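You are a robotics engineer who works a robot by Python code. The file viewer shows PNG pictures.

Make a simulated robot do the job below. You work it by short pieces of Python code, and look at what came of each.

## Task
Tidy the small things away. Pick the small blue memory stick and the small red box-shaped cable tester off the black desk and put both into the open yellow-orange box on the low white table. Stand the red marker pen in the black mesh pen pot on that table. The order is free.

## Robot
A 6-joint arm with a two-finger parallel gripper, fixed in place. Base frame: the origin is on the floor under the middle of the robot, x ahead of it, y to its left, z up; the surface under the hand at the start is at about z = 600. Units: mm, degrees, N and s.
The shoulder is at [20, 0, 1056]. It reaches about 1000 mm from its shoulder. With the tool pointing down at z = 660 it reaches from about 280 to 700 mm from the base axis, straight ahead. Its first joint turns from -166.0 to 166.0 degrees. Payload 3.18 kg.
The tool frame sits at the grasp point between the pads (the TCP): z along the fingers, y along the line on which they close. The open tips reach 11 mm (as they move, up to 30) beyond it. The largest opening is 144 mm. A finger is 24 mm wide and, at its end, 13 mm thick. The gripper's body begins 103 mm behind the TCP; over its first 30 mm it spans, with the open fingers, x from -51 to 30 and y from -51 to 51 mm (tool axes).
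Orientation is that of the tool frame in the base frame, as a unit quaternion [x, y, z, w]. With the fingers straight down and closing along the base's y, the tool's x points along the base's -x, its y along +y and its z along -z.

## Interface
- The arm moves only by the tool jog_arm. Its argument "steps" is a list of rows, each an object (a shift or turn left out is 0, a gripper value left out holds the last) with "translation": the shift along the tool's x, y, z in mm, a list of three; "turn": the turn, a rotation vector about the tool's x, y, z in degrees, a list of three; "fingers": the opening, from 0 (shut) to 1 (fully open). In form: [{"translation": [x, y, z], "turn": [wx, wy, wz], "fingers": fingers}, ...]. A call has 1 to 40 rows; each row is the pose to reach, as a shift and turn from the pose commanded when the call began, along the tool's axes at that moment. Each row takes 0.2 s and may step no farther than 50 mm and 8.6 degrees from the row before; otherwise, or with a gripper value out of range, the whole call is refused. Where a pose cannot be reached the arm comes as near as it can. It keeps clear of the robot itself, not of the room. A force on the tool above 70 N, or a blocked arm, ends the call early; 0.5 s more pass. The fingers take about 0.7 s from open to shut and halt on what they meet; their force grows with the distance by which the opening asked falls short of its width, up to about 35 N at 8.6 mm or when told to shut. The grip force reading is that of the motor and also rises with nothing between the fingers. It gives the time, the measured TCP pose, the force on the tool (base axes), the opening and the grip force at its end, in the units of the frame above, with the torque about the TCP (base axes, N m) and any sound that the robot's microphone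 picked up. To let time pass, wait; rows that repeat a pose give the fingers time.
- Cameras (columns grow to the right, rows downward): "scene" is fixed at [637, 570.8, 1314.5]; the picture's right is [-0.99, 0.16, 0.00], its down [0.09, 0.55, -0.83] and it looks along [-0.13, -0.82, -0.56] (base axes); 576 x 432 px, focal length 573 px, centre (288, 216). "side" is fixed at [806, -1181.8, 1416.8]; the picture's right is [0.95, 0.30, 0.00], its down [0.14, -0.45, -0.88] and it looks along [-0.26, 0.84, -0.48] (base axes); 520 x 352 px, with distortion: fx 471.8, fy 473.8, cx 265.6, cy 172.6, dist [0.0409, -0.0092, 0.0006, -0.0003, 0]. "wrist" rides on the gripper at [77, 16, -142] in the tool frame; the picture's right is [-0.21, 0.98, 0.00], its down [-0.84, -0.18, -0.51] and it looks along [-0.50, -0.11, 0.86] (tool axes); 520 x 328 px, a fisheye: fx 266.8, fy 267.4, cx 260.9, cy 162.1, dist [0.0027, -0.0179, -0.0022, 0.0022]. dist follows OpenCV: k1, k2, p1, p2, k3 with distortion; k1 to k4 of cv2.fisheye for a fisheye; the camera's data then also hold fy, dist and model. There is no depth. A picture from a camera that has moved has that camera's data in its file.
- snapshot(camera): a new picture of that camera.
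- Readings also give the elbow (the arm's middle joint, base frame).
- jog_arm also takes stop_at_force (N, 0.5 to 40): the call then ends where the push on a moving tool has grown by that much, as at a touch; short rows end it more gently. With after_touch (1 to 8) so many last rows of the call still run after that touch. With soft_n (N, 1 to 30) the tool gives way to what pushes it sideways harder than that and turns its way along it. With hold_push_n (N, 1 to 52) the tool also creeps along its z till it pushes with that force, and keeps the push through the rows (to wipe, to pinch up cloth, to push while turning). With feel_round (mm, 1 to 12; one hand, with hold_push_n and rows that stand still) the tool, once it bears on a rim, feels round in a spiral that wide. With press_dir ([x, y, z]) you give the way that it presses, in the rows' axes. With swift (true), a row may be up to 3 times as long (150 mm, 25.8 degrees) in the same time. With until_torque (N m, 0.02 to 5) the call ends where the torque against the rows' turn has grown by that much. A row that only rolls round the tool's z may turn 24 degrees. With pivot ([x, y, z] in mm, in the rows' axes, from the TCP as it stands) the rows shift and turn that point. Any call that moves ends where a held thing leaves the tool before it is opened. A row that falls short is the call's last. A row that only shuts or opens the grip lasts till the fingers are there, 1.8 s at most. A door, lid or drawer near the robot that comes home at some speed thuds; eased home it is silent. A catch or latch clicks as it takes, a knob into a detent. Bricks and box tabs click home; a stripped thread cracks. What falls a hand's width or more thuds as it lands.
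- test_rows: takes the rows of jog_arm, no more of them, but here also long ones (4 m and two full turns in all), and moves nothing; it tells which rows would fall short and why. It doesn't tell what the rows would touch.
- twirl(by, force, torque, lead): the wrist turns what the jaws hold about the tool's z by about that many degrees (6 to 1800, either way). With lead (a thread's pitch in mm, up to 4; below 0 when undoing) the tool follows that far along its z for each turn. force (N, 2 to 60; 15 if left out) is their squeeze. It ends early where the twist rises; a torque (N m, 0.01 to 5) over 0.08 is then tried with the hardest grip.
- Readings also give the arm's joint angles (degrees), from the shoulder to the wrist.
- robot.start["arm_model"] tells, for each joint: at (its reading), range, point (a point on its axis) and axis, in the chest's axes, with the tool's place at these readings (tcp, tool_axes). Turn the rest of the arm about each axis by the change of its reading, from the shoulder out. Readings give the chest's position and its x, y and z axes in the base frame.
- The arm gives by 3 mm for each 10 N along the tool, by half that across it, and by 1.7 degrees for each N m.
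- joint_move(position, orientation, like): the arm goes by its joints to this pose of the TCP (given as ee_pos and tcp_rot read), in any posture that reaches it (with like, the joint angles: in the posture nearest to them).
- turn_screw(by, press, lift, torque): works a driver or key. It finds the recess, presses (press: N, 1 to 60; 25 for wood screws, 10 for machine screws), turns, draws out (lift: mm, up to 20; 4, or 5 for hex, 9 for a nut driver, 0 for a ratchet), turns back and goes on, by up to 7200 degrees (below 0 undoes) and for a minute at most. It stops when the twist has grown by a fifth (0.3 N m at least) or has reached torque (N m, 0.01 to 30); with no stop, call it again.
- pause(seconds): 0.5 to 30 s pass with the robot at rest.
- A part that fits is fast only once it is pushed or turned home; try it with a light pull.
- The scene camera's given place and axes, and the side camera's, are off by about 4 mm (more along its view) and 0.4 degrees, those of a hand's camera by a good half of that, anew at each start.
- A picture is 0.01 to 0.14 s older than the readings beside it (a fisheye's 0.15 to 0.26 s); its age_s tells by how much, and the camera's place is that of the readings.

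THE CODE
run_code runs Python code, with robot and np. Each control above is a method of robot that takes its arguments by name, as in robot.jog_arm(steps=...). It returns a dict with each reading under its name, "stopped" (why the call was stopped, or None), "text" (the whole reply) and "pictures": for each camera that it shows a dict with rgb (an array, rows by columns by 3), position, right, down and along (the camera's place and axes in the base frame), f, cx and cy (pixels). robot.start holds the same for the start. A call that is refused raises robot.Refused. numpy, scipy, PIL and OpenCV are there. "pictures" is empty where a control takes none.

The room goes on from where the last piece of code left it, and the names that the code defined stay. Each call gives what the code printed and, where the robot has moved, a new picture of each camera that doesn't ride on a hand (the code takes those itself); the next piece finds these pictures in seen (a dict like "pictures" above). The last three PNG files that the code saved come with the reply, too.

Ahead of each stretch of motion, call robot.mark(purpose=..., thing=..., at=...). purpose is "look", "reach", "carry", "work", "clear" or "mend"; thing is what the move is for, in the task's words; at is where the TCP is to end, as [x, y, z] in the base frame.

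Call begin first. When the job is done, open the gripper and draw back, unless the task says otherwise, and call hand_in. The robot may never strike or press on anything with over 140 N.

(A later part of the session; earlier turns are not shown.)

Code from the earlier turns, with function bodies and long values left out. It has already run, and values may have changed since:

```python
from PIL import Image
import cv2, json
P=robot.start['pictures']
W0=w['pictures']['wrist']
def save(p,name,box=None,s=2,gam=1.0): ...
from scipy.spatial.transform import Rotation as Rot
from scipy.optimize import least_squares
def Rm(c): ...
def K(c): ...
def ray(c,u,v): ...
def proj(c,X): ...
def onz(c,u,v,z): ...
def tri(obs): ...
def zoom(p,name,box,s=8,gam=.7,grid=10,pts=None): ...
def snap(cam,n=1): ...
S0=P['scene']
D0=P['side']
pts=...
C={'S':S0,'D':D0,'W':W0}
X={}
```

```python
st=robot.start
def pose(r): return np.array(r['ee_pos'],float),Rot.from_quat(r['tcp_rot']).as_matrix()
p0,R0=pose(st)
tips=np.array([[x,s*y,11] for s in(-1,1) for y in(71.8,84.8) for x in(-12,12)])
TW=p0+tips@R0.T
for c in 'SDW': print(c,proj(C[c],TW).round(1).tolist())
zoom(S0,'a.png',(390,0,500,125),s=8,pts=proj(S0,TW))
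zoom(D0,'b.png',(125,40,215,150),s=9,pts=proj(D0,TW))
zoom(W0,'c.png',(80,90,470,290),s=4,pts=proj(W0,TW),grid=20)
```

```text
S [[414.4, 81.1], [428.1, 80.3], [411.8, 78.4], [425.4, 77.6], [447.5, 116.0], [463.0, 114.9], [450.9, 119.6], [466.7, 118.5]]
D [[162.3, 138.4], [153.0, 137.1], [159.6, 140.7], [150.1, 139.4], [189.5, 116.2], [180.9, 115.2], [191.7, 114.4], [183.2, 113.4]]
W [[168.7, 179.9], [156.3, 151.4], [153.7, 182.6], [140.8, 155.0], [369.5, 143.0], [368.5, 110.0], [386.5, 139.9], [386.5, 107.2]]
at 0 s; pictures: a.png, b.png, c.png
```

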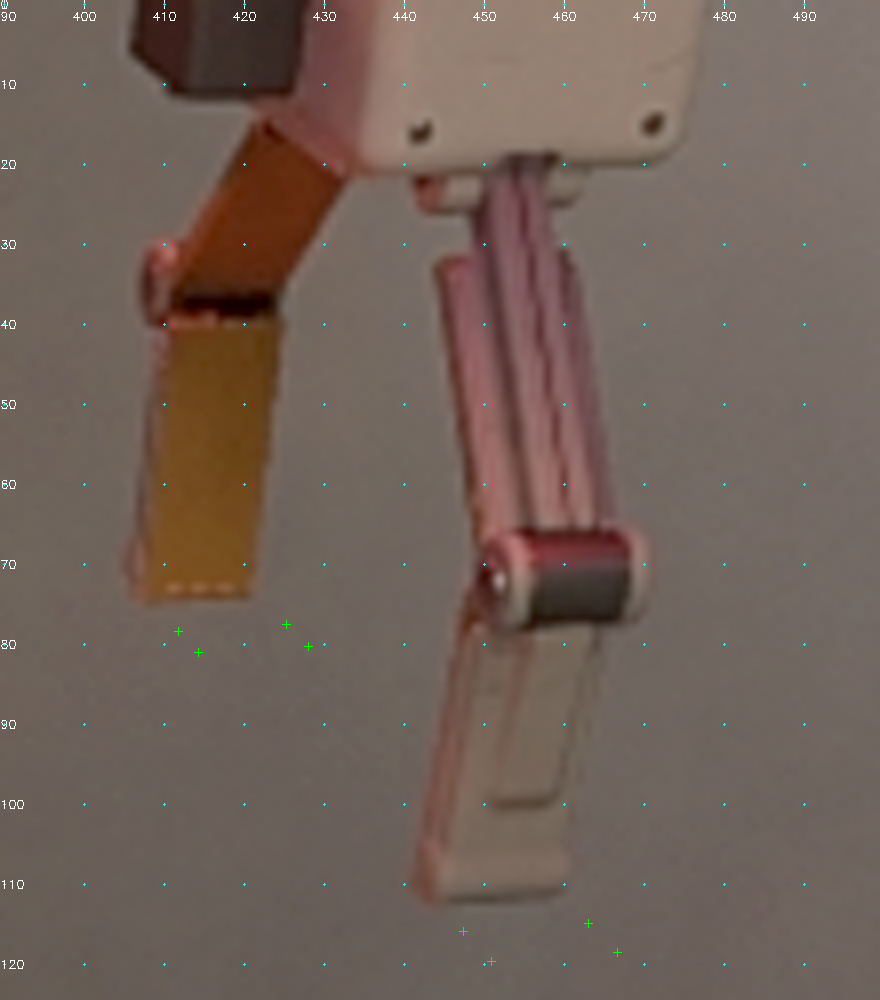

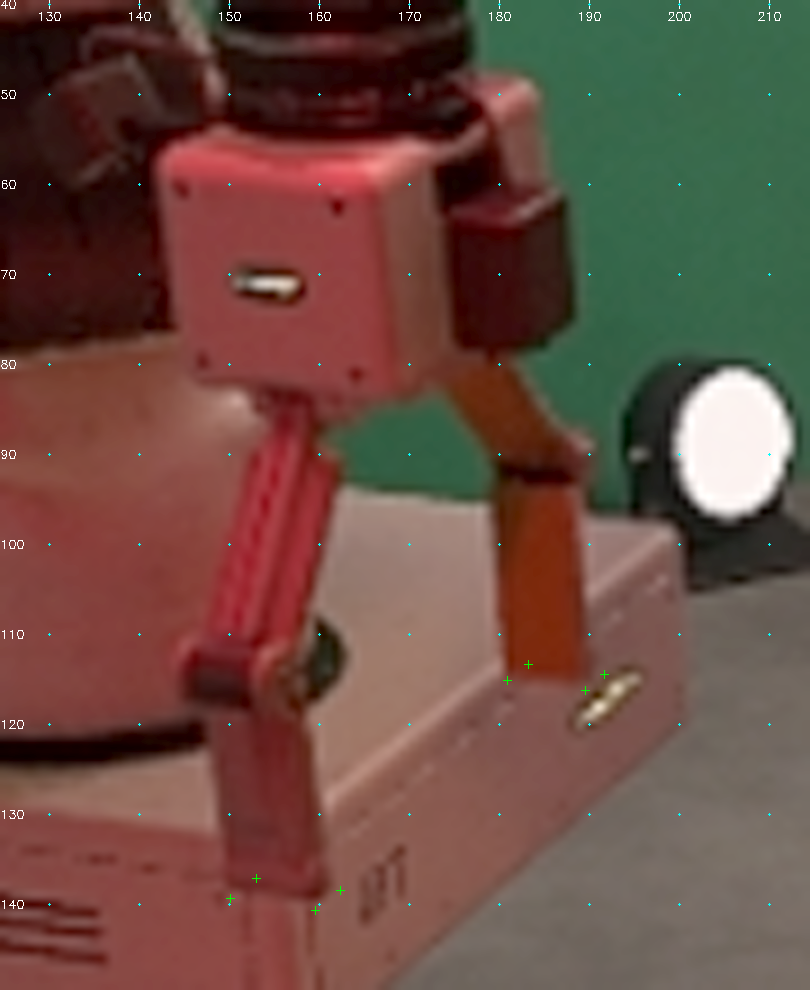

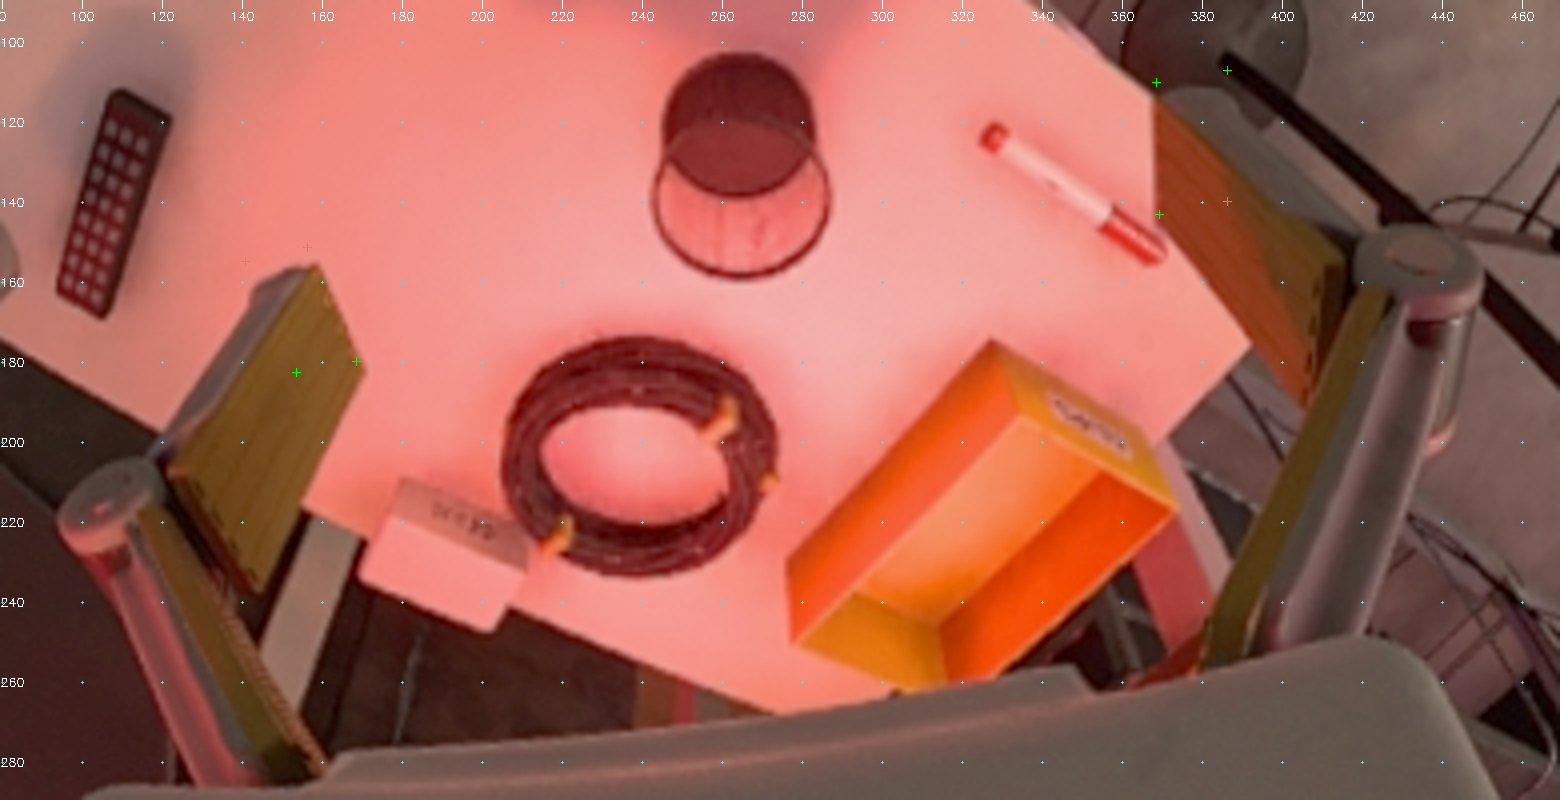

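```python
def corr(c,d):
    c=dict(c);R=Rm(c); u,_,vt=np.linalg.svd(R);R=u@vt
    c['position']=np.array(c['position'])+R.T@d[:3]
    R2=Rot.from_rotvec(np.radians(d[3:])).as_matrix()@R
    c['right'],c['down'],c['along']=R2;return c
views={'S':('scene',S0),'D':('side',D0),'W':('wrist',W0)}
known=[] # view, world point, uv, sigma
def tp(x,y,z): return p0+R0@np.array([x,y,z])
for v,x,s,uv in [('S',-12,-1,(407.2,74.8)),('S',12,-1,(421,74.2)),('S',-12,1,(441,109.8)),('W',-12,-1,(170.8,182.5)),('W',12,-1,(158.6,155.2)),('W',-12,1,(368.7,145)),('W',12,1,(368,113)),('D',-12,1,(189.8,116.2)),('D',12,1,(181,115.3))]:
    known.append((v,p0,R0,np.array([x,s*71.8,11.]),uv))
pts['tablecorner2']=dict(D=(308,203.7))
pts.pop('tablecorner2')
def BA(verbose=True):
    names=[k for k in pts if len(pts[k])>1]
    x0=np.concatenate([np.zeros(20)]+[tri([(views[c][1],*uv) for c,uv in pts[k].items()])[0] for k in names])
    idx={'scene':0,'side':6,'wrist':12}
    sig=np.array([3,3,5,.35,.35,.35]*2+[1.8,1.8,3,.2,.2,.2]+[1,1])
    def cams(x): return {v:corr(c,x[idx[t]:idx[t]+6]) for v,(t,c) in views.items()}
    def res(x):
        cs=cams(x);r=[x[:20]/sig]
        for v,p,R,q,uv in known:
            q=q+np.array([0,np.sign(q[1])*x[18],x[19]])
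            r.append((proj(cs[v],p+R@q)[0]-uv)/.6)
        for i,k in enumerate(names):
            for v,uv in pts[k].items(): r.append((proj(cs[v],x[20+3*i:23+3*i])[0]-uv)/.5)
        return np.concatenate(r)
    s=least_squares(res,x0,loss='soft_l1',f_scale=2)
    cs=cams(s.x);X={k:s.x[20+3*i:23+3*i] for i,k in enumerate(names)}
    if verbose:
        print(s.x[:18].reshape(3,6).round(2),s.x[18:20].round(2))
        for k in names: print(k,X[k].round(1),{v:(proj(cs[v],X[k])[0]-uv).round(1).tolist() for v,uv in pts[k].items()})
    return {t:s.x[i:i+6] for t,i in idx.items()},cs,X
dC,C,X=BA()
zd=X['deskcorner'][2]
print('mon front bottom',onz(C['D'],427,215,zd),onz(C['D'],519,201,zd),onz(C['D'],415,199,zd))
print(tri([(C['S'],45,271),(C['D'],427,213)]),tri([(C['S'],39,273),(C['D'],415,199)]),tri([(C['S'],45,271),(C['D'],415,199)]),tri([(C['S'],40,286),(C['D'],414,185)]),tri([(C['S'],0,147),(C['D'],440,38)]))
am=st['arm_model'];J=[0,1,3,4,5,6]
chest=np.array(st['chest position'])
def fk(q):
    R=np.eye(3);t=np.zeros(3);P=[]
    for j,a in zip(J,q):
        pt=np.array(am['point'][j]);ax=np.array(am['axis'][j]);ax=ax/np.linalg.norm(ax)
        P.append(R@pt+t+chest)
        Rj=Rot.from_rotvec(ax*np.radians(a-am['at'][j])).as_matrix()
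        t=t+R@(pt-Rj@pt);R=R@Rj
    return R@np.array(am['tcp'])+t+chest,R@np.array(am['tool_axes']).T,P
rng=np.array([am['range'][j] for j in J]);q0=np.array([am['at'][j] for j in J])
def ik(p,R,qi):
    f=lambda q:(lambda a:np.r_[a[0]-p,300*Rot.from_matrix(a[1]@R.T).as_rotvec()])(fk(q))
    s=least_squares(f,qi);return s.x,np.linalg.norm(s.fun)
def ori(yaw,tilt,roll=0):
    # fingers lean by tilt towards azimuth yaw; closing axis level
    return (Rot.from_euler('z',yaw,degrees=True)*Rot.from_euler('x',roll,degrees=True)*Rot.from_euler('y',-tilt,degrees=True)).as_matrix()@np.diag([-1.,1,-1])
for nm,p,y,ts in [('stick',[752,-22,782],48,[0,5,8,10,15]),('tester',[790,24,785],42,[10,15,18,20,25]),('box',[690,-160,635],45,[0,10,20]),('box',[690,-160,635],0,[0,10,20]),('box',[690,-160,635],-45,[0,10,20]),('mk',[515,-42,640],45,[0,-15,-20,-25,-30])]:
    for t in ts:
        q,e=ik(np.array(p),ori(y,t),q0);print(nm,y,t,q.round(0),round(e,1))
```

```text
[[ 3.25  1.79  8.94  0.37 -0.59 -0.07]
 [-0.42  0.51 -4.04  0.03 -0.06 -0.2 ]
 [-0.71 -1.58 -4.7  -0.01 -0.01 -0.21]] [ 0.8  -0.16]
boxA(top,near,-y) [ 561.3 -133.3  677.7] {'S': [0.4, 0.1], 'D': [-0.0, 0.5], 'W': [0.2, 0.7]}
boxB(top,near,+y) [657.4 -36.6 676.8] {'S': [0.1, -0.0], 'D': [-0.1, 0.4], 'W': [0.3, 0.2]}
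boxC(top,far,-y) [ 714.5 -286.3  675.7] {'S': [0.1, 0.3], 'D': [0.0, -0.1], 'W': [-0.3, 0.3]}
boxA_bot [ 561.2 -132.8  598.7] {'S': [0.0, 0.0], 'D': [0.3, -0.2], 'W': [-0.3, -0.2]}
potrim [ 395.6 -253.5  691.9] {'S': [0.3, 0.0], 'D': [0.1, 0.2], 'W': [0.0, 0.2]}
potbot [ 395.8 -253.6  603.1] {'S': [0.1, 0.0], 'D': [0.1, -0.0], 'W': [-0.1, -0.0]}
mk_tail [ 426.9 -121.6  608.4] {'S': [-0.3, -0.0], 'D': [-0.3, -0.0], 'W': [0.2, -0.2]}
mk_capjoin [486.9 -60.5 609.5] {'S': [-0.6, -0.0], 'D': [-0.3, -0.4], 'W': [-0.0, -0.6]}
mk_capend [520.6 -27.8 608.2] {'S': [-0.1, -0.1], 'D': [0.2, -0.1], 'W': [0.0, -0.3]}
deskcorner [700.2 -10.6 748.4] {'S': [0.2, -0.0], 'D': [0.6, 0.0]}
plug [724.7 -40.2 756.1] {'S': [0.0, -0.0], 'D': [0.0, 0.0]}
stick_top [743.7 -19.5 759.2] {'S': [-0.1, 0.0], 'D': [-0.2, -0.0]}
T1 [751.7  23.7 769.8] {'S': [0.0, -0.0], 'D': [0.0, -0.0]}
T2 [775.7  -4.  769.4] {'S': [-0.1, 0.0], 'D': [-0.2, 0.0]}
T3 [813.5  28.5 769.9] {'S': [-0.1, -0.0], 'D': [-0.2, 0.0]}
T4 [789.1  56.9 769.7] {'S': [-0.0, -0.0], 'D': [-0.1, 0.0]}
polet [646.7 278.2 952.2] {'S': [0.1, -0.0], 'D': [0.5, 0.1]}
tablecorner [ -20.8 -473.3  596.8] {'S': [0.1, -0.1], 'D': [0.1, 0.1]}
mon front bottom [899.2626699  -98.81040727 748.38239878] [1129.59872465   42.80363312  748.38239878] [868.0242131  -27.59654893 748.38239878]
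(array([ 884.7, -133.9,  771.6]), [[-8.5, -0.5], [-4.8, 0.7]]) (array([ 867.2, -100.5,  791.7]), [[2.5, 0.1], [1.3, -0.2]]) (array([ 863.5, -103.9,  792.4]), [[-0.4, -0.0], [-0.2, 0.0]]) (array([858.2, -55.7, 805.4]), [[-0.1, -0.0], [-0.0, 0.0]]) (array([ 829.8,  123.8, 1117.3]), [[-62.0, -20.8], [-17.2, 8.2]])
stick 48 0 [  2.  82.  20.  -0.  79. -50.] 0.0
stick 48 5 [  3.  74.  36.   4.  67. -53.] 0.0
stick 48 8 [  4.  71.  42.   7.  62. -55.] 0.0
stick 48 10 [  5.  70.  45.   9.  59. -57.] 0.0
stick 48 15 [  6.  67.  52.  15.  53. -63.] 0.0
tester 42 10 [  1.  85.  12.   7.  75. -44.] 1.3
tester 42 15 [  2.  75.  35.  12.  60. -49.] 0.0
tester 42 18 [  3.  72.  42.  16.  54. -52.] 0.0
tester 42 20 [  3.  71.  45.  18.  51. -55.] 0.0
tester 42 25 [  4.  68.  52.  26.  44. -63.] 0.0
box 45 0 [ 13.  82.  44.  -0.  54. -58.] 0.0
box 45 10 [ 17.  78.  54.  13.  43. -71.] 0.0
box 45 20 [ 20.  77.  61.  31.  38. -89.] 0.0
box 0 0 [ 13.  82.  44.  -0.  54. -13.] 0.0
box 0 10 [ 14.  75.  63.   5.  33. -18.] 0.0
box 0 20 [ 15.  71.  76.  21.  15. -35.] 0.0
box -45 0 [13. 82. 44. -0. 54. 32.] 0.0
box -45 10 [ 11.  76.  61. -10.  35.  41.] 0.0
box -45 20 [  9.  73.  72. -32.  22.  65.] 0.0
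mk 45 0 [  5.  60. 102.  -0.  17. -50.] 0.0
mk 45 -15 [ -1.  65.  91. -18.  36. -29.] 0.0
mk 45 -20 [ -2.  67.  87. -20.  43. -26.] 0.0
mk 45 -25 [ -4.  69.  82. -21.  50. -24.] 0.0
mk 45 -30 [ -5.  72.  77. -23.  57. -23.] 0.0
at 0 s; pictures: none, as the robot has not moved
```

```python
c4=np.array([onz(C['S'],u,v,759) for u,v in [(117.6,328.2),(126.5,333.5),(147.5,314.8),(138.8,309.8)]]);print(c4.round(1),c4.mean(0))
d=(c4[0]+c4[1]-c4[2]-c4[3])/2;print(np.linalg.norm(d),np.degrees(np.arctan2(d[1],d[0])),np.linalg.norm(c4[0]-c4[1]))
def onplane(c,u,v,p,n):
    d=ray(c,u,v);o=np.array(c['position']);return o+d*((p-o)@n)/(d@n)
for uv in [(443.3,23.5),(451.5,72)]: print('link',(R0.T@(onplane(C['S'],*uv,tp(-13,0,0),R0[:,0])-p0)).round(1))
for uv in [(434.5,153.5),(107,215.5)]: print('link',(R0.T@(onplane(C['W'],*uv,tp(14,0,0),R0[:,0])-p0)).round(1))
from scipy.spatial.transform import Slerp
from scipy.ndimage import gaussian_filter1d
cmd=dict(p=p0.copy(),R=R0.copy(),g=144.)
def plan(wps,v=42,w=7,blend=25,nmin=3):
    """wps: list of (p,R,gap). Smooth, eased path with rounded corners."""
    W=[(cmd['p'],cmd['R'],cmd['g'])]+[(np.array(p,float),R,g) for p,R,g in wps]
    L=[0]
    for a,b in zip(W,W[1:]):
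        L.append(L[-1]+max(np.linalg.norm(b[0]-a[0]),np.degrees(Rot.from_matrix(a[1].T@b[1]).magnitude())*v/w,1e-2))
    N=600;s=np.linspace(0,L[-1],N)
    Pp=np.stack([np.interp(s,L,[x[0][i] for x in W]) for i in range(3)],1)
    Q=Slerp(L,Rot.from_matrix([x[1] for x in W]))(np.clip(s,0,L[-1])).as_quat()
    for i in range(1,N):
        if Q[i]@Q[i-1]<0:Q[i]*=-1
    G=np.interp(s,L,[x[2] for x in W])
    A=np.c_[Pp,Q]
    if len(W)>2 and blend>0:
        E=np.r_[2*A[0]-A[:0:-1],A,2*A[-1]-A[-2::-1]]
        A=gaussian_filter1d(E,min(blend/(L[-1]/N),N/5),axis=0)[N-1:2*N-1]
    n=max(nmin,int(np.ceil(L[-1]/v))+2)
    sp=np.minimum(1,np.minimum(np.arange(n)+.7,np.arange(n)[::-1]+.55)/2.3);u=np.cumsum(sp)/sp.sum()
    out=[]
    for x in u:
        i=int(round(x*(N-1)));out.append((A[i,:3],Rot.from_quat(A[i,3:]).as_matrix(),G[i]))
    out[-1]=W[-1];return out
def rows(path):
    return [dict(translation=(cmd['R'].T@(p-cmd['p'])).tolist(),turn=np.degrees(Rot.from_matrix(cmd['R'].T@R).as_rotvec()).tolist(),fingers=float(np.clip(g/144,0,1))) for p,R,g in path]
last=st
def show(r):
    p,R=pose(r);print('t',r['time_s'],'stopped',r['stopped'],'p',p,'err',(p-cmd['p']).round(1),np.degrees(Rot.from_matrix(R@cmd['R'].T).as_rotvec()).round(2),'F',r['contact_force'],'T',r['ft_torque'],'gap',r['finger_gap'],r['finger_force'],'q',r['joint angles'])
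    ex=[l for l in r['text'].split('\n') if l.split(':')[0] not in('time_s','ee_pos','tcp_rot','contact_force','ft_torque','finger_gap','finger_force','joint angles','elbow','chest position','chest axes')]
    if ex:print(ex)
def run(path,**kw):
    global last
    r=robot.jog_arm(steps=rows(path),**kw);last=r
    if r['stopped']: cmd['p'],cmd['R']=pose(r)
    else: cmd['p'],cmd['R'],cmd['g']=np.array(path[-1][0],float),path[-1][1],path[-1][2]
    show(r);return r
def check(path):
    q=np.array(last['joint angles'])[J];Q=[]
    for p,R,g in path: q,e=ik(p,R,q);Q.append(q)
    Q=np.array(Q);print(len(path),'rows; qmin',Q.min(0).round(),'qmax',Q.max(0).round(),'maxstep',np.abs(np.diff(Q,axis=0)).max(0).round())
    print(robot.test_rows(steps=rows(path))['text'])
Rs=ori(48,17)
tipS=np.array([744.5,-18.7,755])
gS=tipS-29*Rs[:,2]
pre=gS+np.array([-8,-9,50])
check(plan([(pre,Rs,50),(gS,Rs,50)]))
print(gS,pre)
```

```text
[[762.3  -8.6 759. ]
 [750.    3.1 759. ]
 [724.2 -27.9 759. ]
 [736.3 -39.8 759. ]] [743.18478873 -18.33034045 759.        ]
40.48839539978809 50.16040628943034 16.917278936588005
link [ -13.    38.6 -103.4]
link [-13.   88.2 -51.9]
link [ 14.   84.7 -51.8]
link [ 14.  -81.1 -54.8]
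16 rows; qmin [  7.   6.  60.   0.  39. -67.] qmax [ 41.  64. 127.  19.  49. -43.] maxstep [4. 6. 9. 2. 3. 3.]
every row is in reach
[738.82658917 -25.00096106 782.73283792] [730.82658917 -34.00096106 832.73283792]
at 0 s; pictures: scene, side
```

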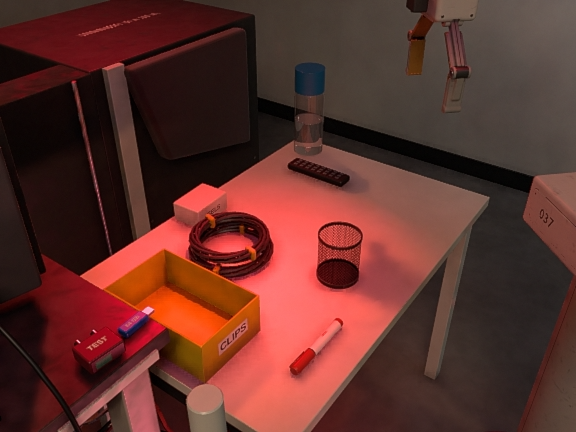

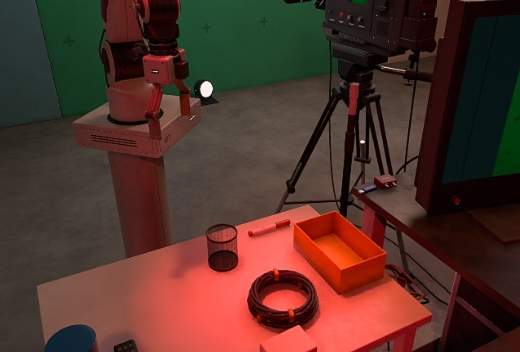

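```python
Rs=ori(50,17)
tipS=np.array([744.5,-17,754.5])
gS=tipS-30*Rs[:,2]
pre=gS+np.array([-8,-9,45])
robot.mark(purpose='reach',thing='blue memory stick',at=gS.tolist())
r=run(plan([(pre,Rs,46)]))
W1=snap('wrist',3);S1=snap('scene',3);D1=snap('side',3)
p1,R1=pose(r)
def tippts(p,R,g,e=30): return np.array([p+R@np.array([x,s*g/2,e]) for s in(-1,1) for x in(-12,12)])
T=np.r_[tippts(p1,R1,r['finger_gap']),c4,[X[k] for k in['T1','T2','T3','T4','deskcorner']]]
save(W1,'a.png',s=2.5,gam=.7)
zoom(W1,'b.png',(180,50,350,200),s=7,pts=proj(corr(W1,dC['wrist']),T))
zoom(S1,'c.png',(60,210,200,380),s=6,pts=proj(corr(S1,dC['scene']),T))
```

```text
t 3.9 stopped None p [729.5 -33.4 828.7] err [-1.4 -0.7  0.5] [ 0.04 -0.24  0.1 ] F [-0.7, 0.0, -0.1] T [0.0, 0.01, 0.01] gap 44.6 0.2 q [8.0, 59.3, 0.0, 61.8, 18.7, 51.1, -69.1]
["joints allow a turn about the tool's z of: [240.0, -100.0]"]
at 4 s; pictures: scene, side, a.png, b.png, c.png
```

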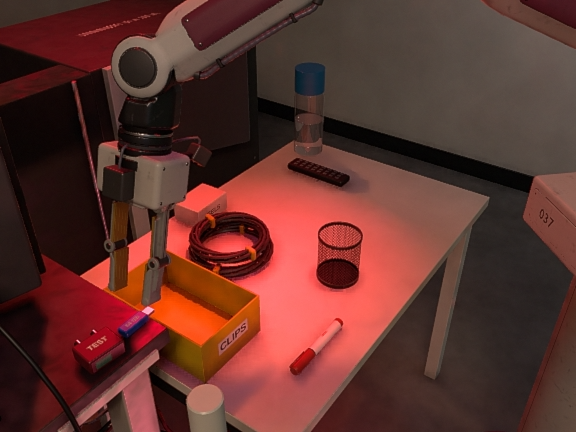

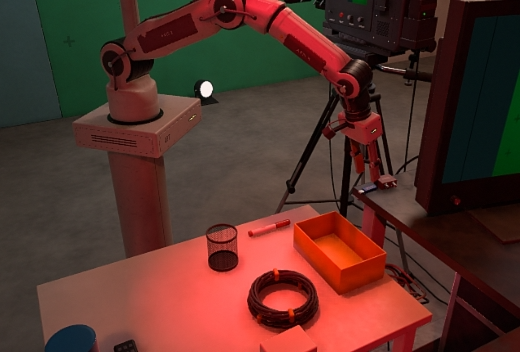

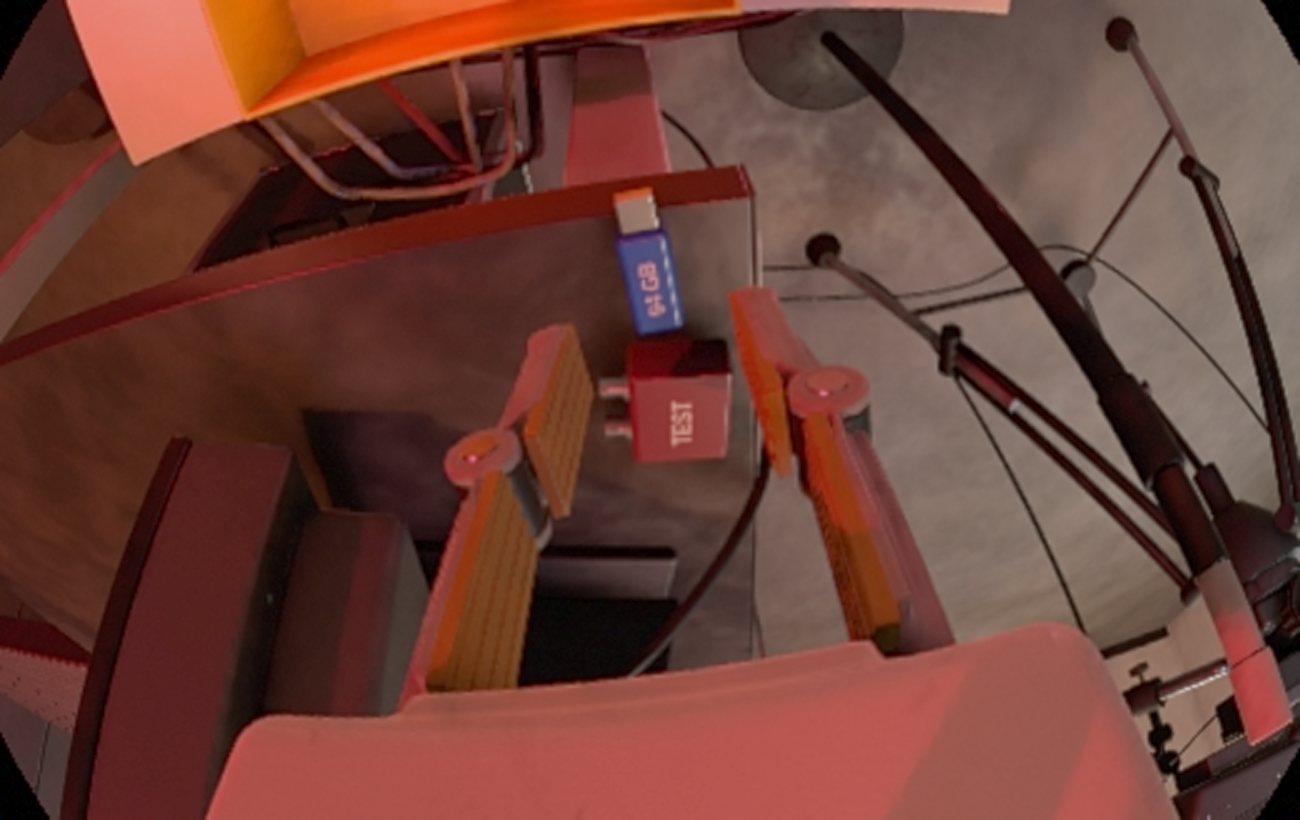

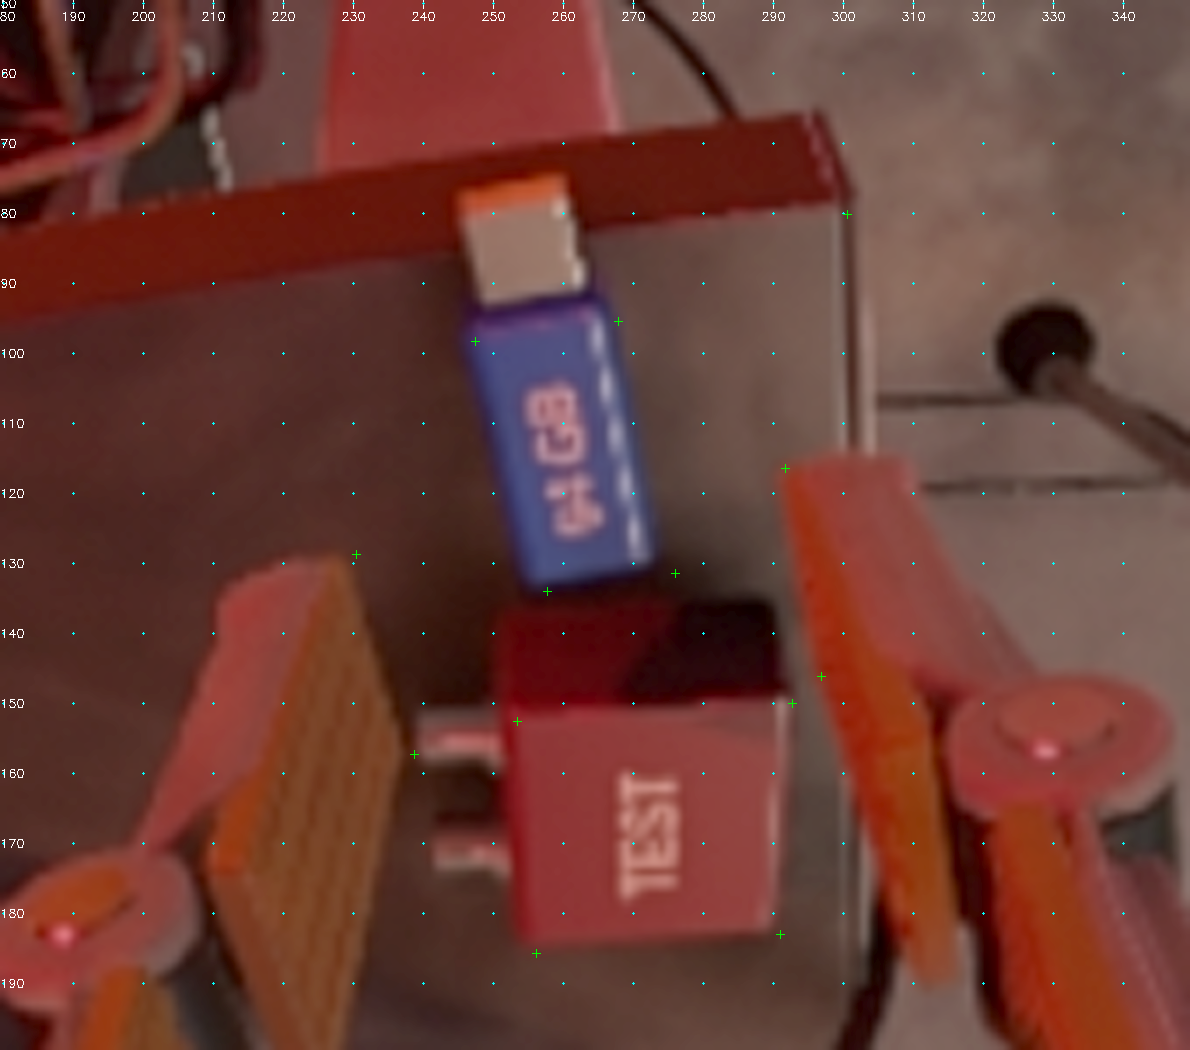

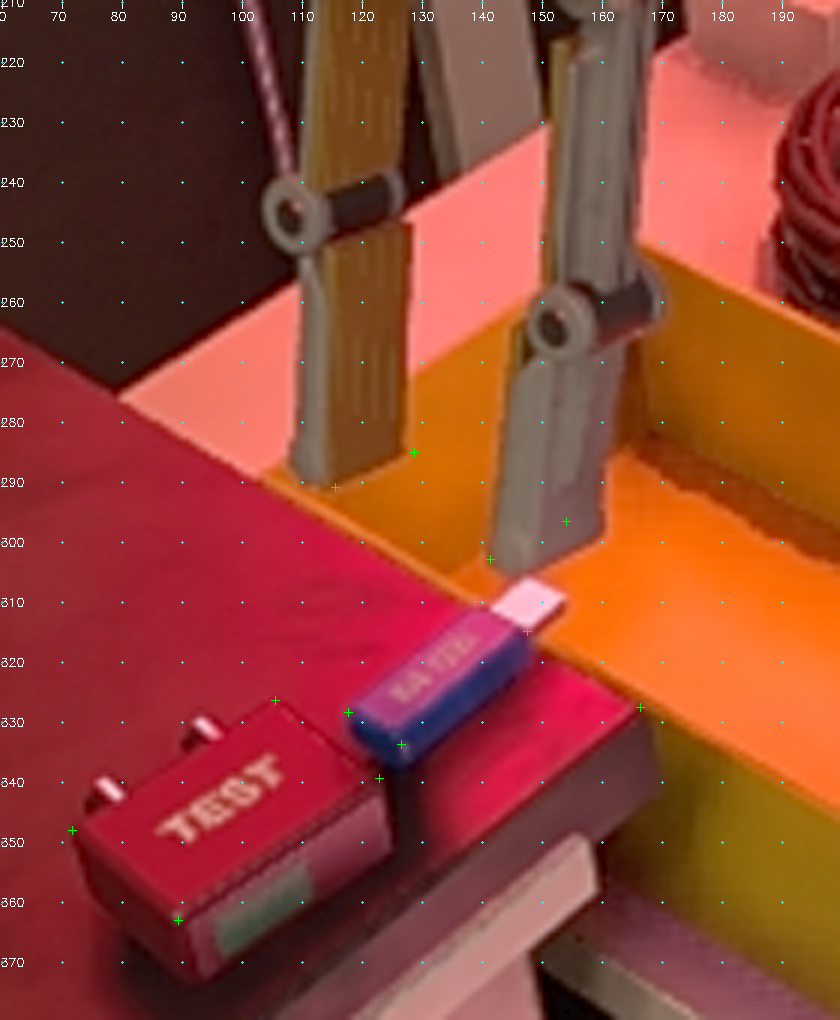

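```python
views['W1']=('wrist',W1)
pts['T1']['W1']=(292,149);pts['T2']['W1']=(251.5,151.5);pts['T3']['W1']=(253.3,185);pts['T4']['W1']=(290.3,182.3)
pts['deskcorner']['W1']=(300.8,78.2);pts['plug']['W1']=(254.5,85.5);pts['stick_top']['W1']=(260.5,114.3)
pts['boxD']=dict(D=(385.8,252.3),W1=(98.5,47.5))
pts['boxB(top,near,+y)']['W1']=(295.5,3.5)
g=r['finger_gap']/2
for v,x,s,uv in [('S',-12,-1,(114.6,291.2)),('S',12,-1,(127.4,285)),('S',-12,1,(141.3,303)),('W1',-12,-1,(237.3,156.3)),('W1',12,-1,(228.7,128.5)),('W1',12,1,(290.8,116.3))]:
    known.append((v,p1,R1,np.array([x,s*g,30.]),uv))
dC,C,X=BA()
zs=X['stick_top'][2]
c4=np.array([onz(C['W1'],u,v,zs) for u,v in [(254.5,134),(273.5,131),(266.5,93.3),(245.7,96)]]);print(c4.round(1),c4.mean(0))
d=(c4[0]+c4[1]-c4[2]-c4[3])/2;print(np.linalg.norm(d),np.degrees(np.arctan2(d[1],d[0])),np.linalg.norm(c4[0]-c4[1]))
print('tester bottom',onplane(C['S'],93,373.5,X['T4'],np.array([0,1,0])))
```

```text
[[ 3.14  1.23 10.15  0.39 -0.62 -0.12]
 [-0.41  0.51 -3.19  0.04 -0.06 -0.24]
 [-0.16 -1.49 -4.05 -0.02  0.05 -0.24]] [ 0.53 -0.06]
boxA(top,near,-y) [ 561.1 -133.7  677.7] {'S': [0.4, 0.1], 'D': [-0.0, 0.5], 'W': [0.2, 0.7]}
boxB(top,near,+y) [657.7 -37.3 676.8] {'S': [-0.3, 0.1], 'D': [0.1, 0.3], 'W': [0.2, 0.4], 'W1': [0.2, -0.3]}
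boxC(top,far,-y) [ 714.1 -286.7  675.6] {'S': [0.1, 0.3], 'D': [-0.0, -0.2], 'W': [-0.3, 0.3]}
boxA_bot [ 561.  -133.3  598.7] {'S': [0.0, 0.0], 'D': [0.3, -0.3], 'W': [-0.3, -0.2]}
potrim [ 395.5 -253.5  692. ] {'S': [0.2, 0.0], 'D': [0.1, 0.1], 'W': [-0.0, 0.2]}
potbot [ 395.7 -253.7  603.2] {'S': [0.0, 0.0], 'D': [0.2, -0.1], 'W': [-0.1, -0.1]}
mk_tail [ 426.9 -121.9  608.5] {'S': [-0.3, -0.0], 'D': [-0.3, -0.1], 'W': [0.1, -0.2]}
mk_capjoin [486.9 -61.  609.6] {'S': [-0.6, -0.0], 'D': [-0.3, -0.4], 'W': [-0.0, -0.6]}
mk_capend [520.5 -28.4 608.3] {'S': [-0.1, -0.1], 'D': [0.2, -0.1], 'W': [-0.0, -0.4]}
deskcorner [699.  -11.2 748.2] {'S': [0.9, 0.1], 'D': [0.2, -0.0], 'W1': [-0.3, 0.3]}
plug [724.4 -41.  756.1] {'S': [-0.0, 0.0], 'D': [-0.0, -0.0], 'W1': [-0.0, -0.0]}
stick_top [743.2 -20.3 759. ] {'S': [0.1, 0.1], 'D': [-0.3, -0.0], 'W1': [-0.1, 0.1]}
T1 [751.3  22.7 769.6] {'S': [0.1, 0.0], 'D': [-0.0, -0.0], 'W1': [-0.1, 0.1]}
T2 [775.7  -5.6 769. ] {'S': [-0.2, -0.2], 'D': [-0.1, 0.2], 'W1': [0.2, -0.1]}
T3 [814.   26.  769.2] {'S': [-0.5, -0.4], 'D': [0.0, 0.5], 'W1': [0.5, -0.3]}
T4 [788.8  55.7 769.5] {'S': [0.0, 0.0], 'D': [-0.1, 0.0], 'W1': [-0.0, 0.0]}
polet [646.6 276.9 951.8] {'S': [0.1, -0.0], 'D': [0.4, 0.1]}
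tablecorner [ -20.9 -473.   596.7] {'S': [0.1, -0.1], 'D': [0.1, 0.1]}
boxD [ 812.5 -189.5  677.3] {'D': [0.2, -0.1], 'W1': [0.0, -0.1]}
[[763.9 -10.8 759. ]
 [751.    1.2 759. ]
 [723.2 -29.7 759. ]
 [735.3 -41.9 759. ]] [743.35864963 -20.29497881 759.00909717]
41.92805129923804 47.71137026139682 17.64107334957162
tester bottom [787.90336245  55.73220229 750.46144788]
at 4 s; pictures: none, as the robot has not moved
```

```python
Rs=ori(48,16)
tipS=np.array([744.5,-19,753.8])
gS=tipS-30*Rs[:,2]+np.array([1.2,.6,-.3])
r=run(plan([(gS,Rs,36)],v=20),stop_at_force=4)
W2=snap('wrist',2);S2=snap('scene',2)
zoom(W2,'b.png',(180,50,350,200),s=6)
zoom(S2,'c.png',(60,250,200,380),s=7)
```

```text
t 6.3 stopped None p [740.1 -23.9 783.4] err [-0.1  0.6  1.1] [-0.14 -0.18  0.13] F [0.1, 0.4, -0.8] T [0.03, 0.03, -0.02] gap 35.7 0.0 q [6.7, 64.7, 0.0, 58.3, 17.3, 48.8, -65.4]
["joints allow a turn about the tool's z of: [230.0, -100.0]"]
at 6 s; pictures: scene, side, b.png, c.png
```

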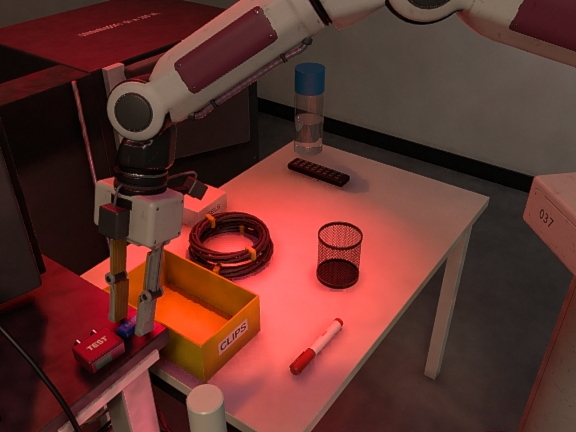

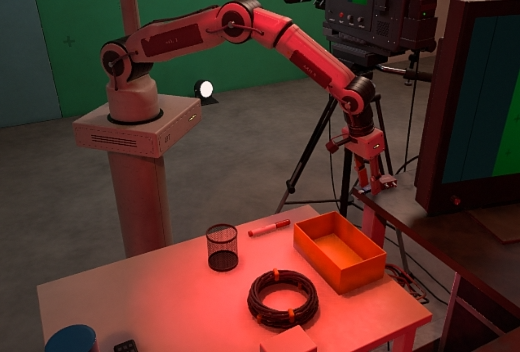

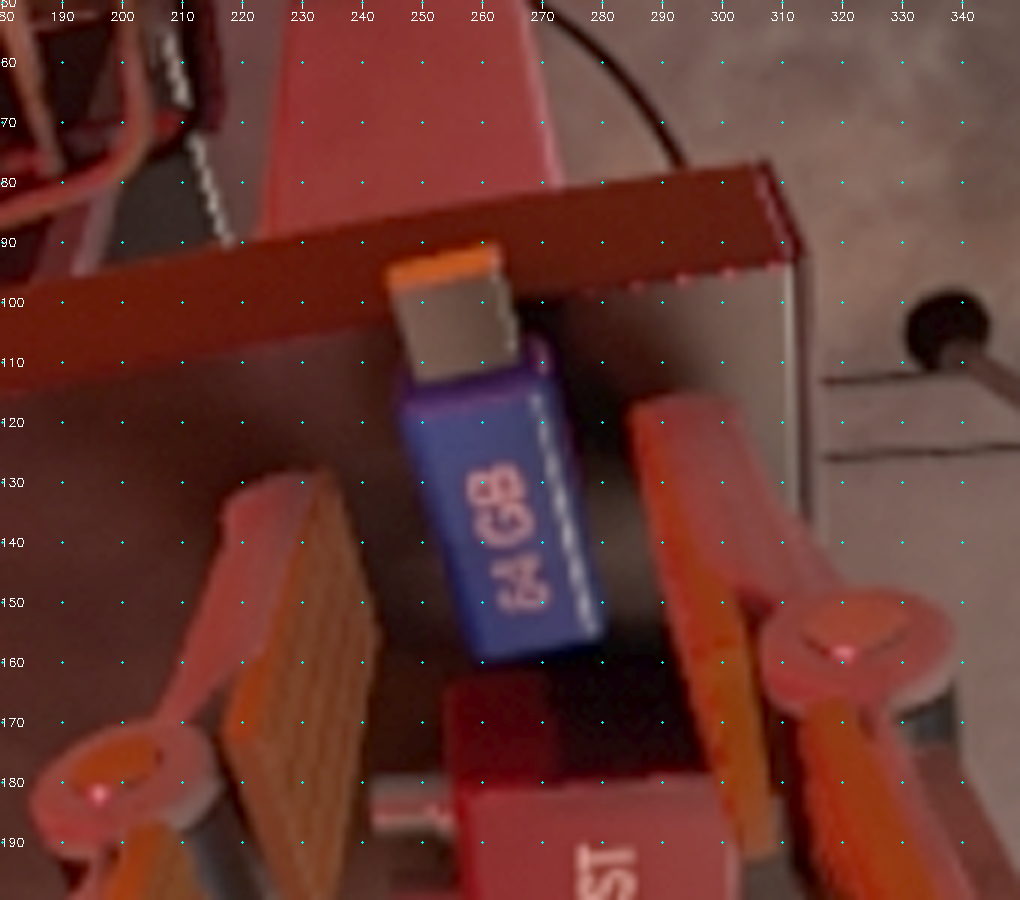

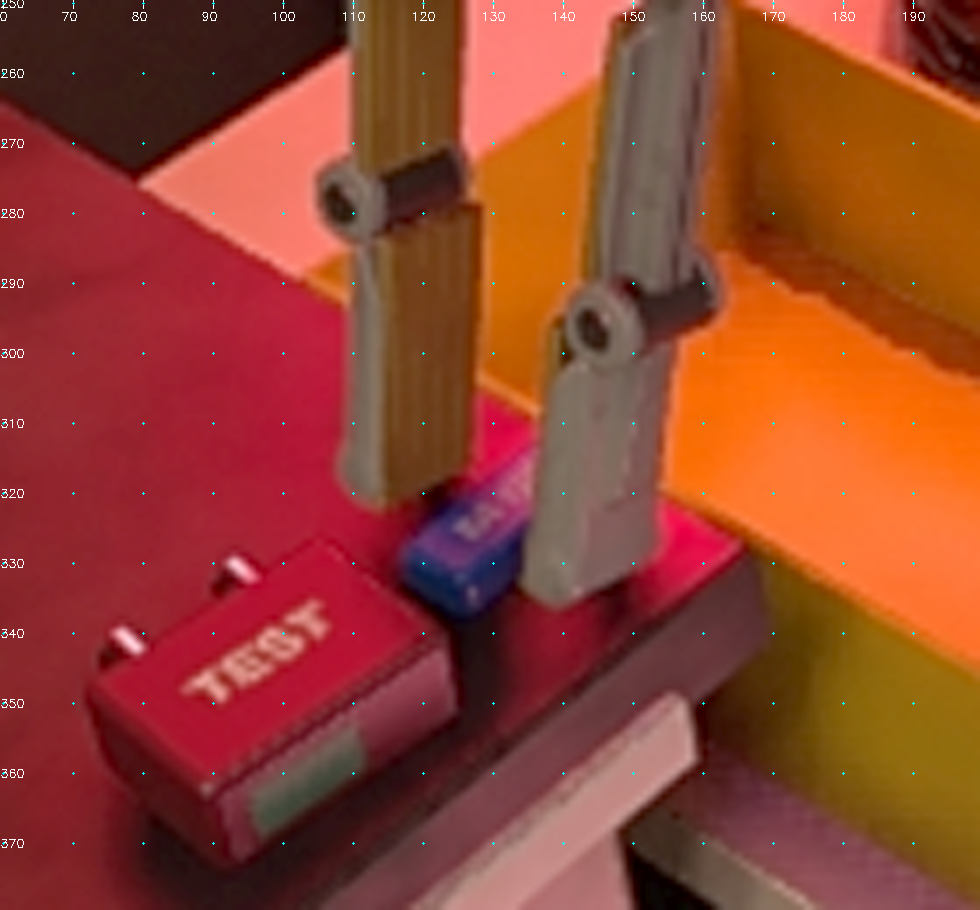

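```python
pp=cmd['p']+[0,0,-1.2]
r=run([(pp,Rs,22),(pp,Rs,0)])
W2=snap('wrist',2);S2=snap('scene',2)
zoom(W2,'b.png',(180,50,350,200),s=5)
zoom(S2,'c.png',(60,250,200,380),s=6)
```

```text
t 7.2 stopped None p [739.8 -25.6 781.2] err [-0.4 -1.1  0.1] [-0.14 -0.18  0.13] F [-1.4, 0.5, 0.7] T [0.0, 0.01, 0.01] gap 17.7 34.6 q [6.7, 64.7, 0.0, 58.4, 17.3, 48.7, -65.4]
["joints allow a turn about the tool's z of: [230.0, -100.0]"]
at 7 s; pictures: scene, side, b.png, c.png
```

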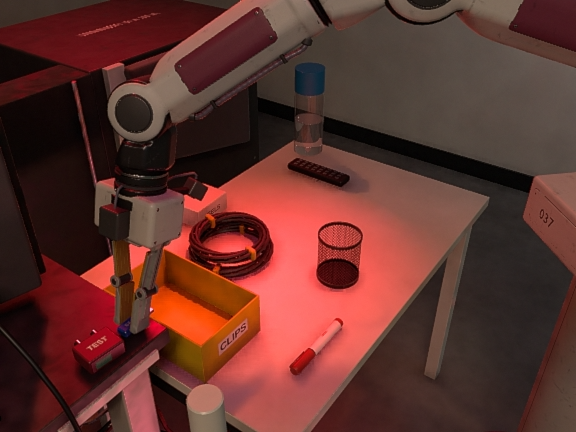

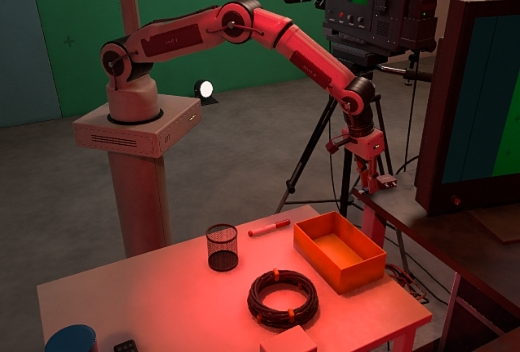

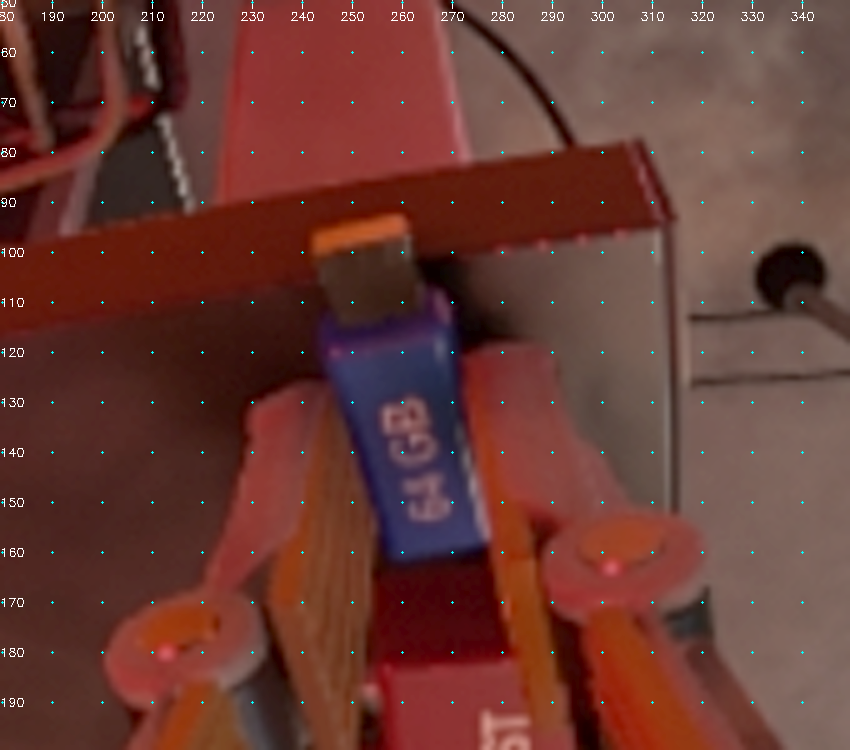

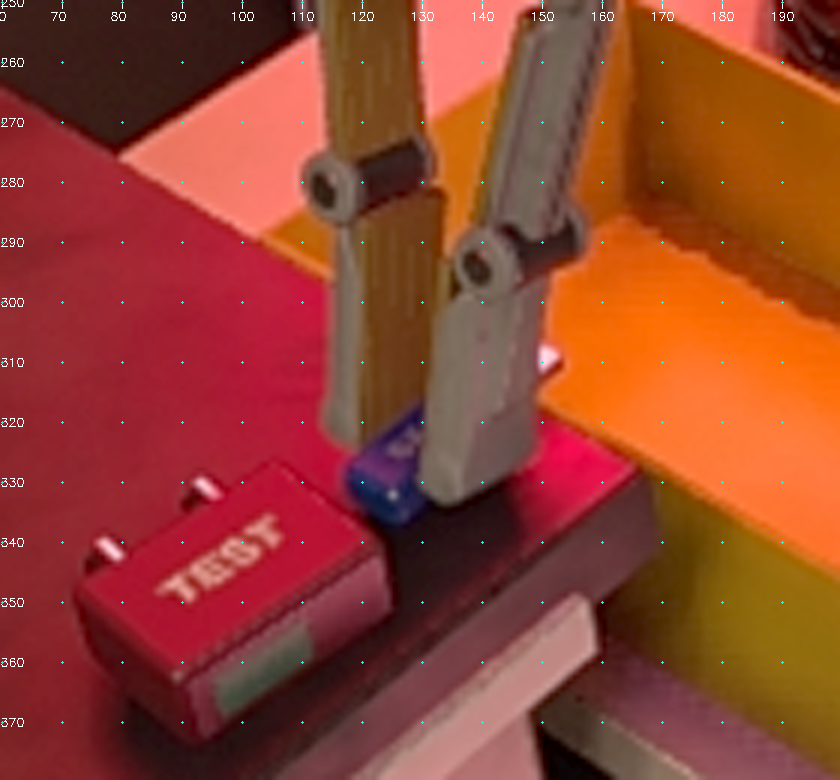

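```python
Rb=ori(10,16)
bS=np.array([703,-187,634.])
robot.mark(purpose='carry',thing='blue memory stick',at=bS.tolist())
path=plan([([735,-31,818],Rs,0),([708,-140,805],ori(28,16),0),([703,-187,745],Rb,0),(bS+[0,0,12],Rb,0)],v=32,blend=18)
check(path)
r=run(path)
W2=snap('wrist',2);S2=snap('scene',2)
save(W2,'b.png',s=2,gam=.8)
zoom(S2,'c.png',(90,200,280,390),s=5)
```

```text
13 rows; qmin [  7.  59.  59.  14.  29. -65.] qmax [ 18.  74.  69.  17.  50. -39.] maxstep [2. 3. 3. 1. 3. 6.]
every row is in reach
t 10.3 stopped None p [ 701.9 -187.2  648.1] err [-1.1 -0.2  2.1] [-0.1  -0.04 -0.17] F [-0.1, 0.6, -0.1] T [-0.03, 0.02, -0.01] gap 17.7 34.8 q [18.1, 73.9, 0.0, 64.3, 15.7, 28.3, -40.9]
["joints allow a turn about the tool's z of: [210.0, -130.0]"]
at 10 s; pictures: scene, side, b.png, c.png
```

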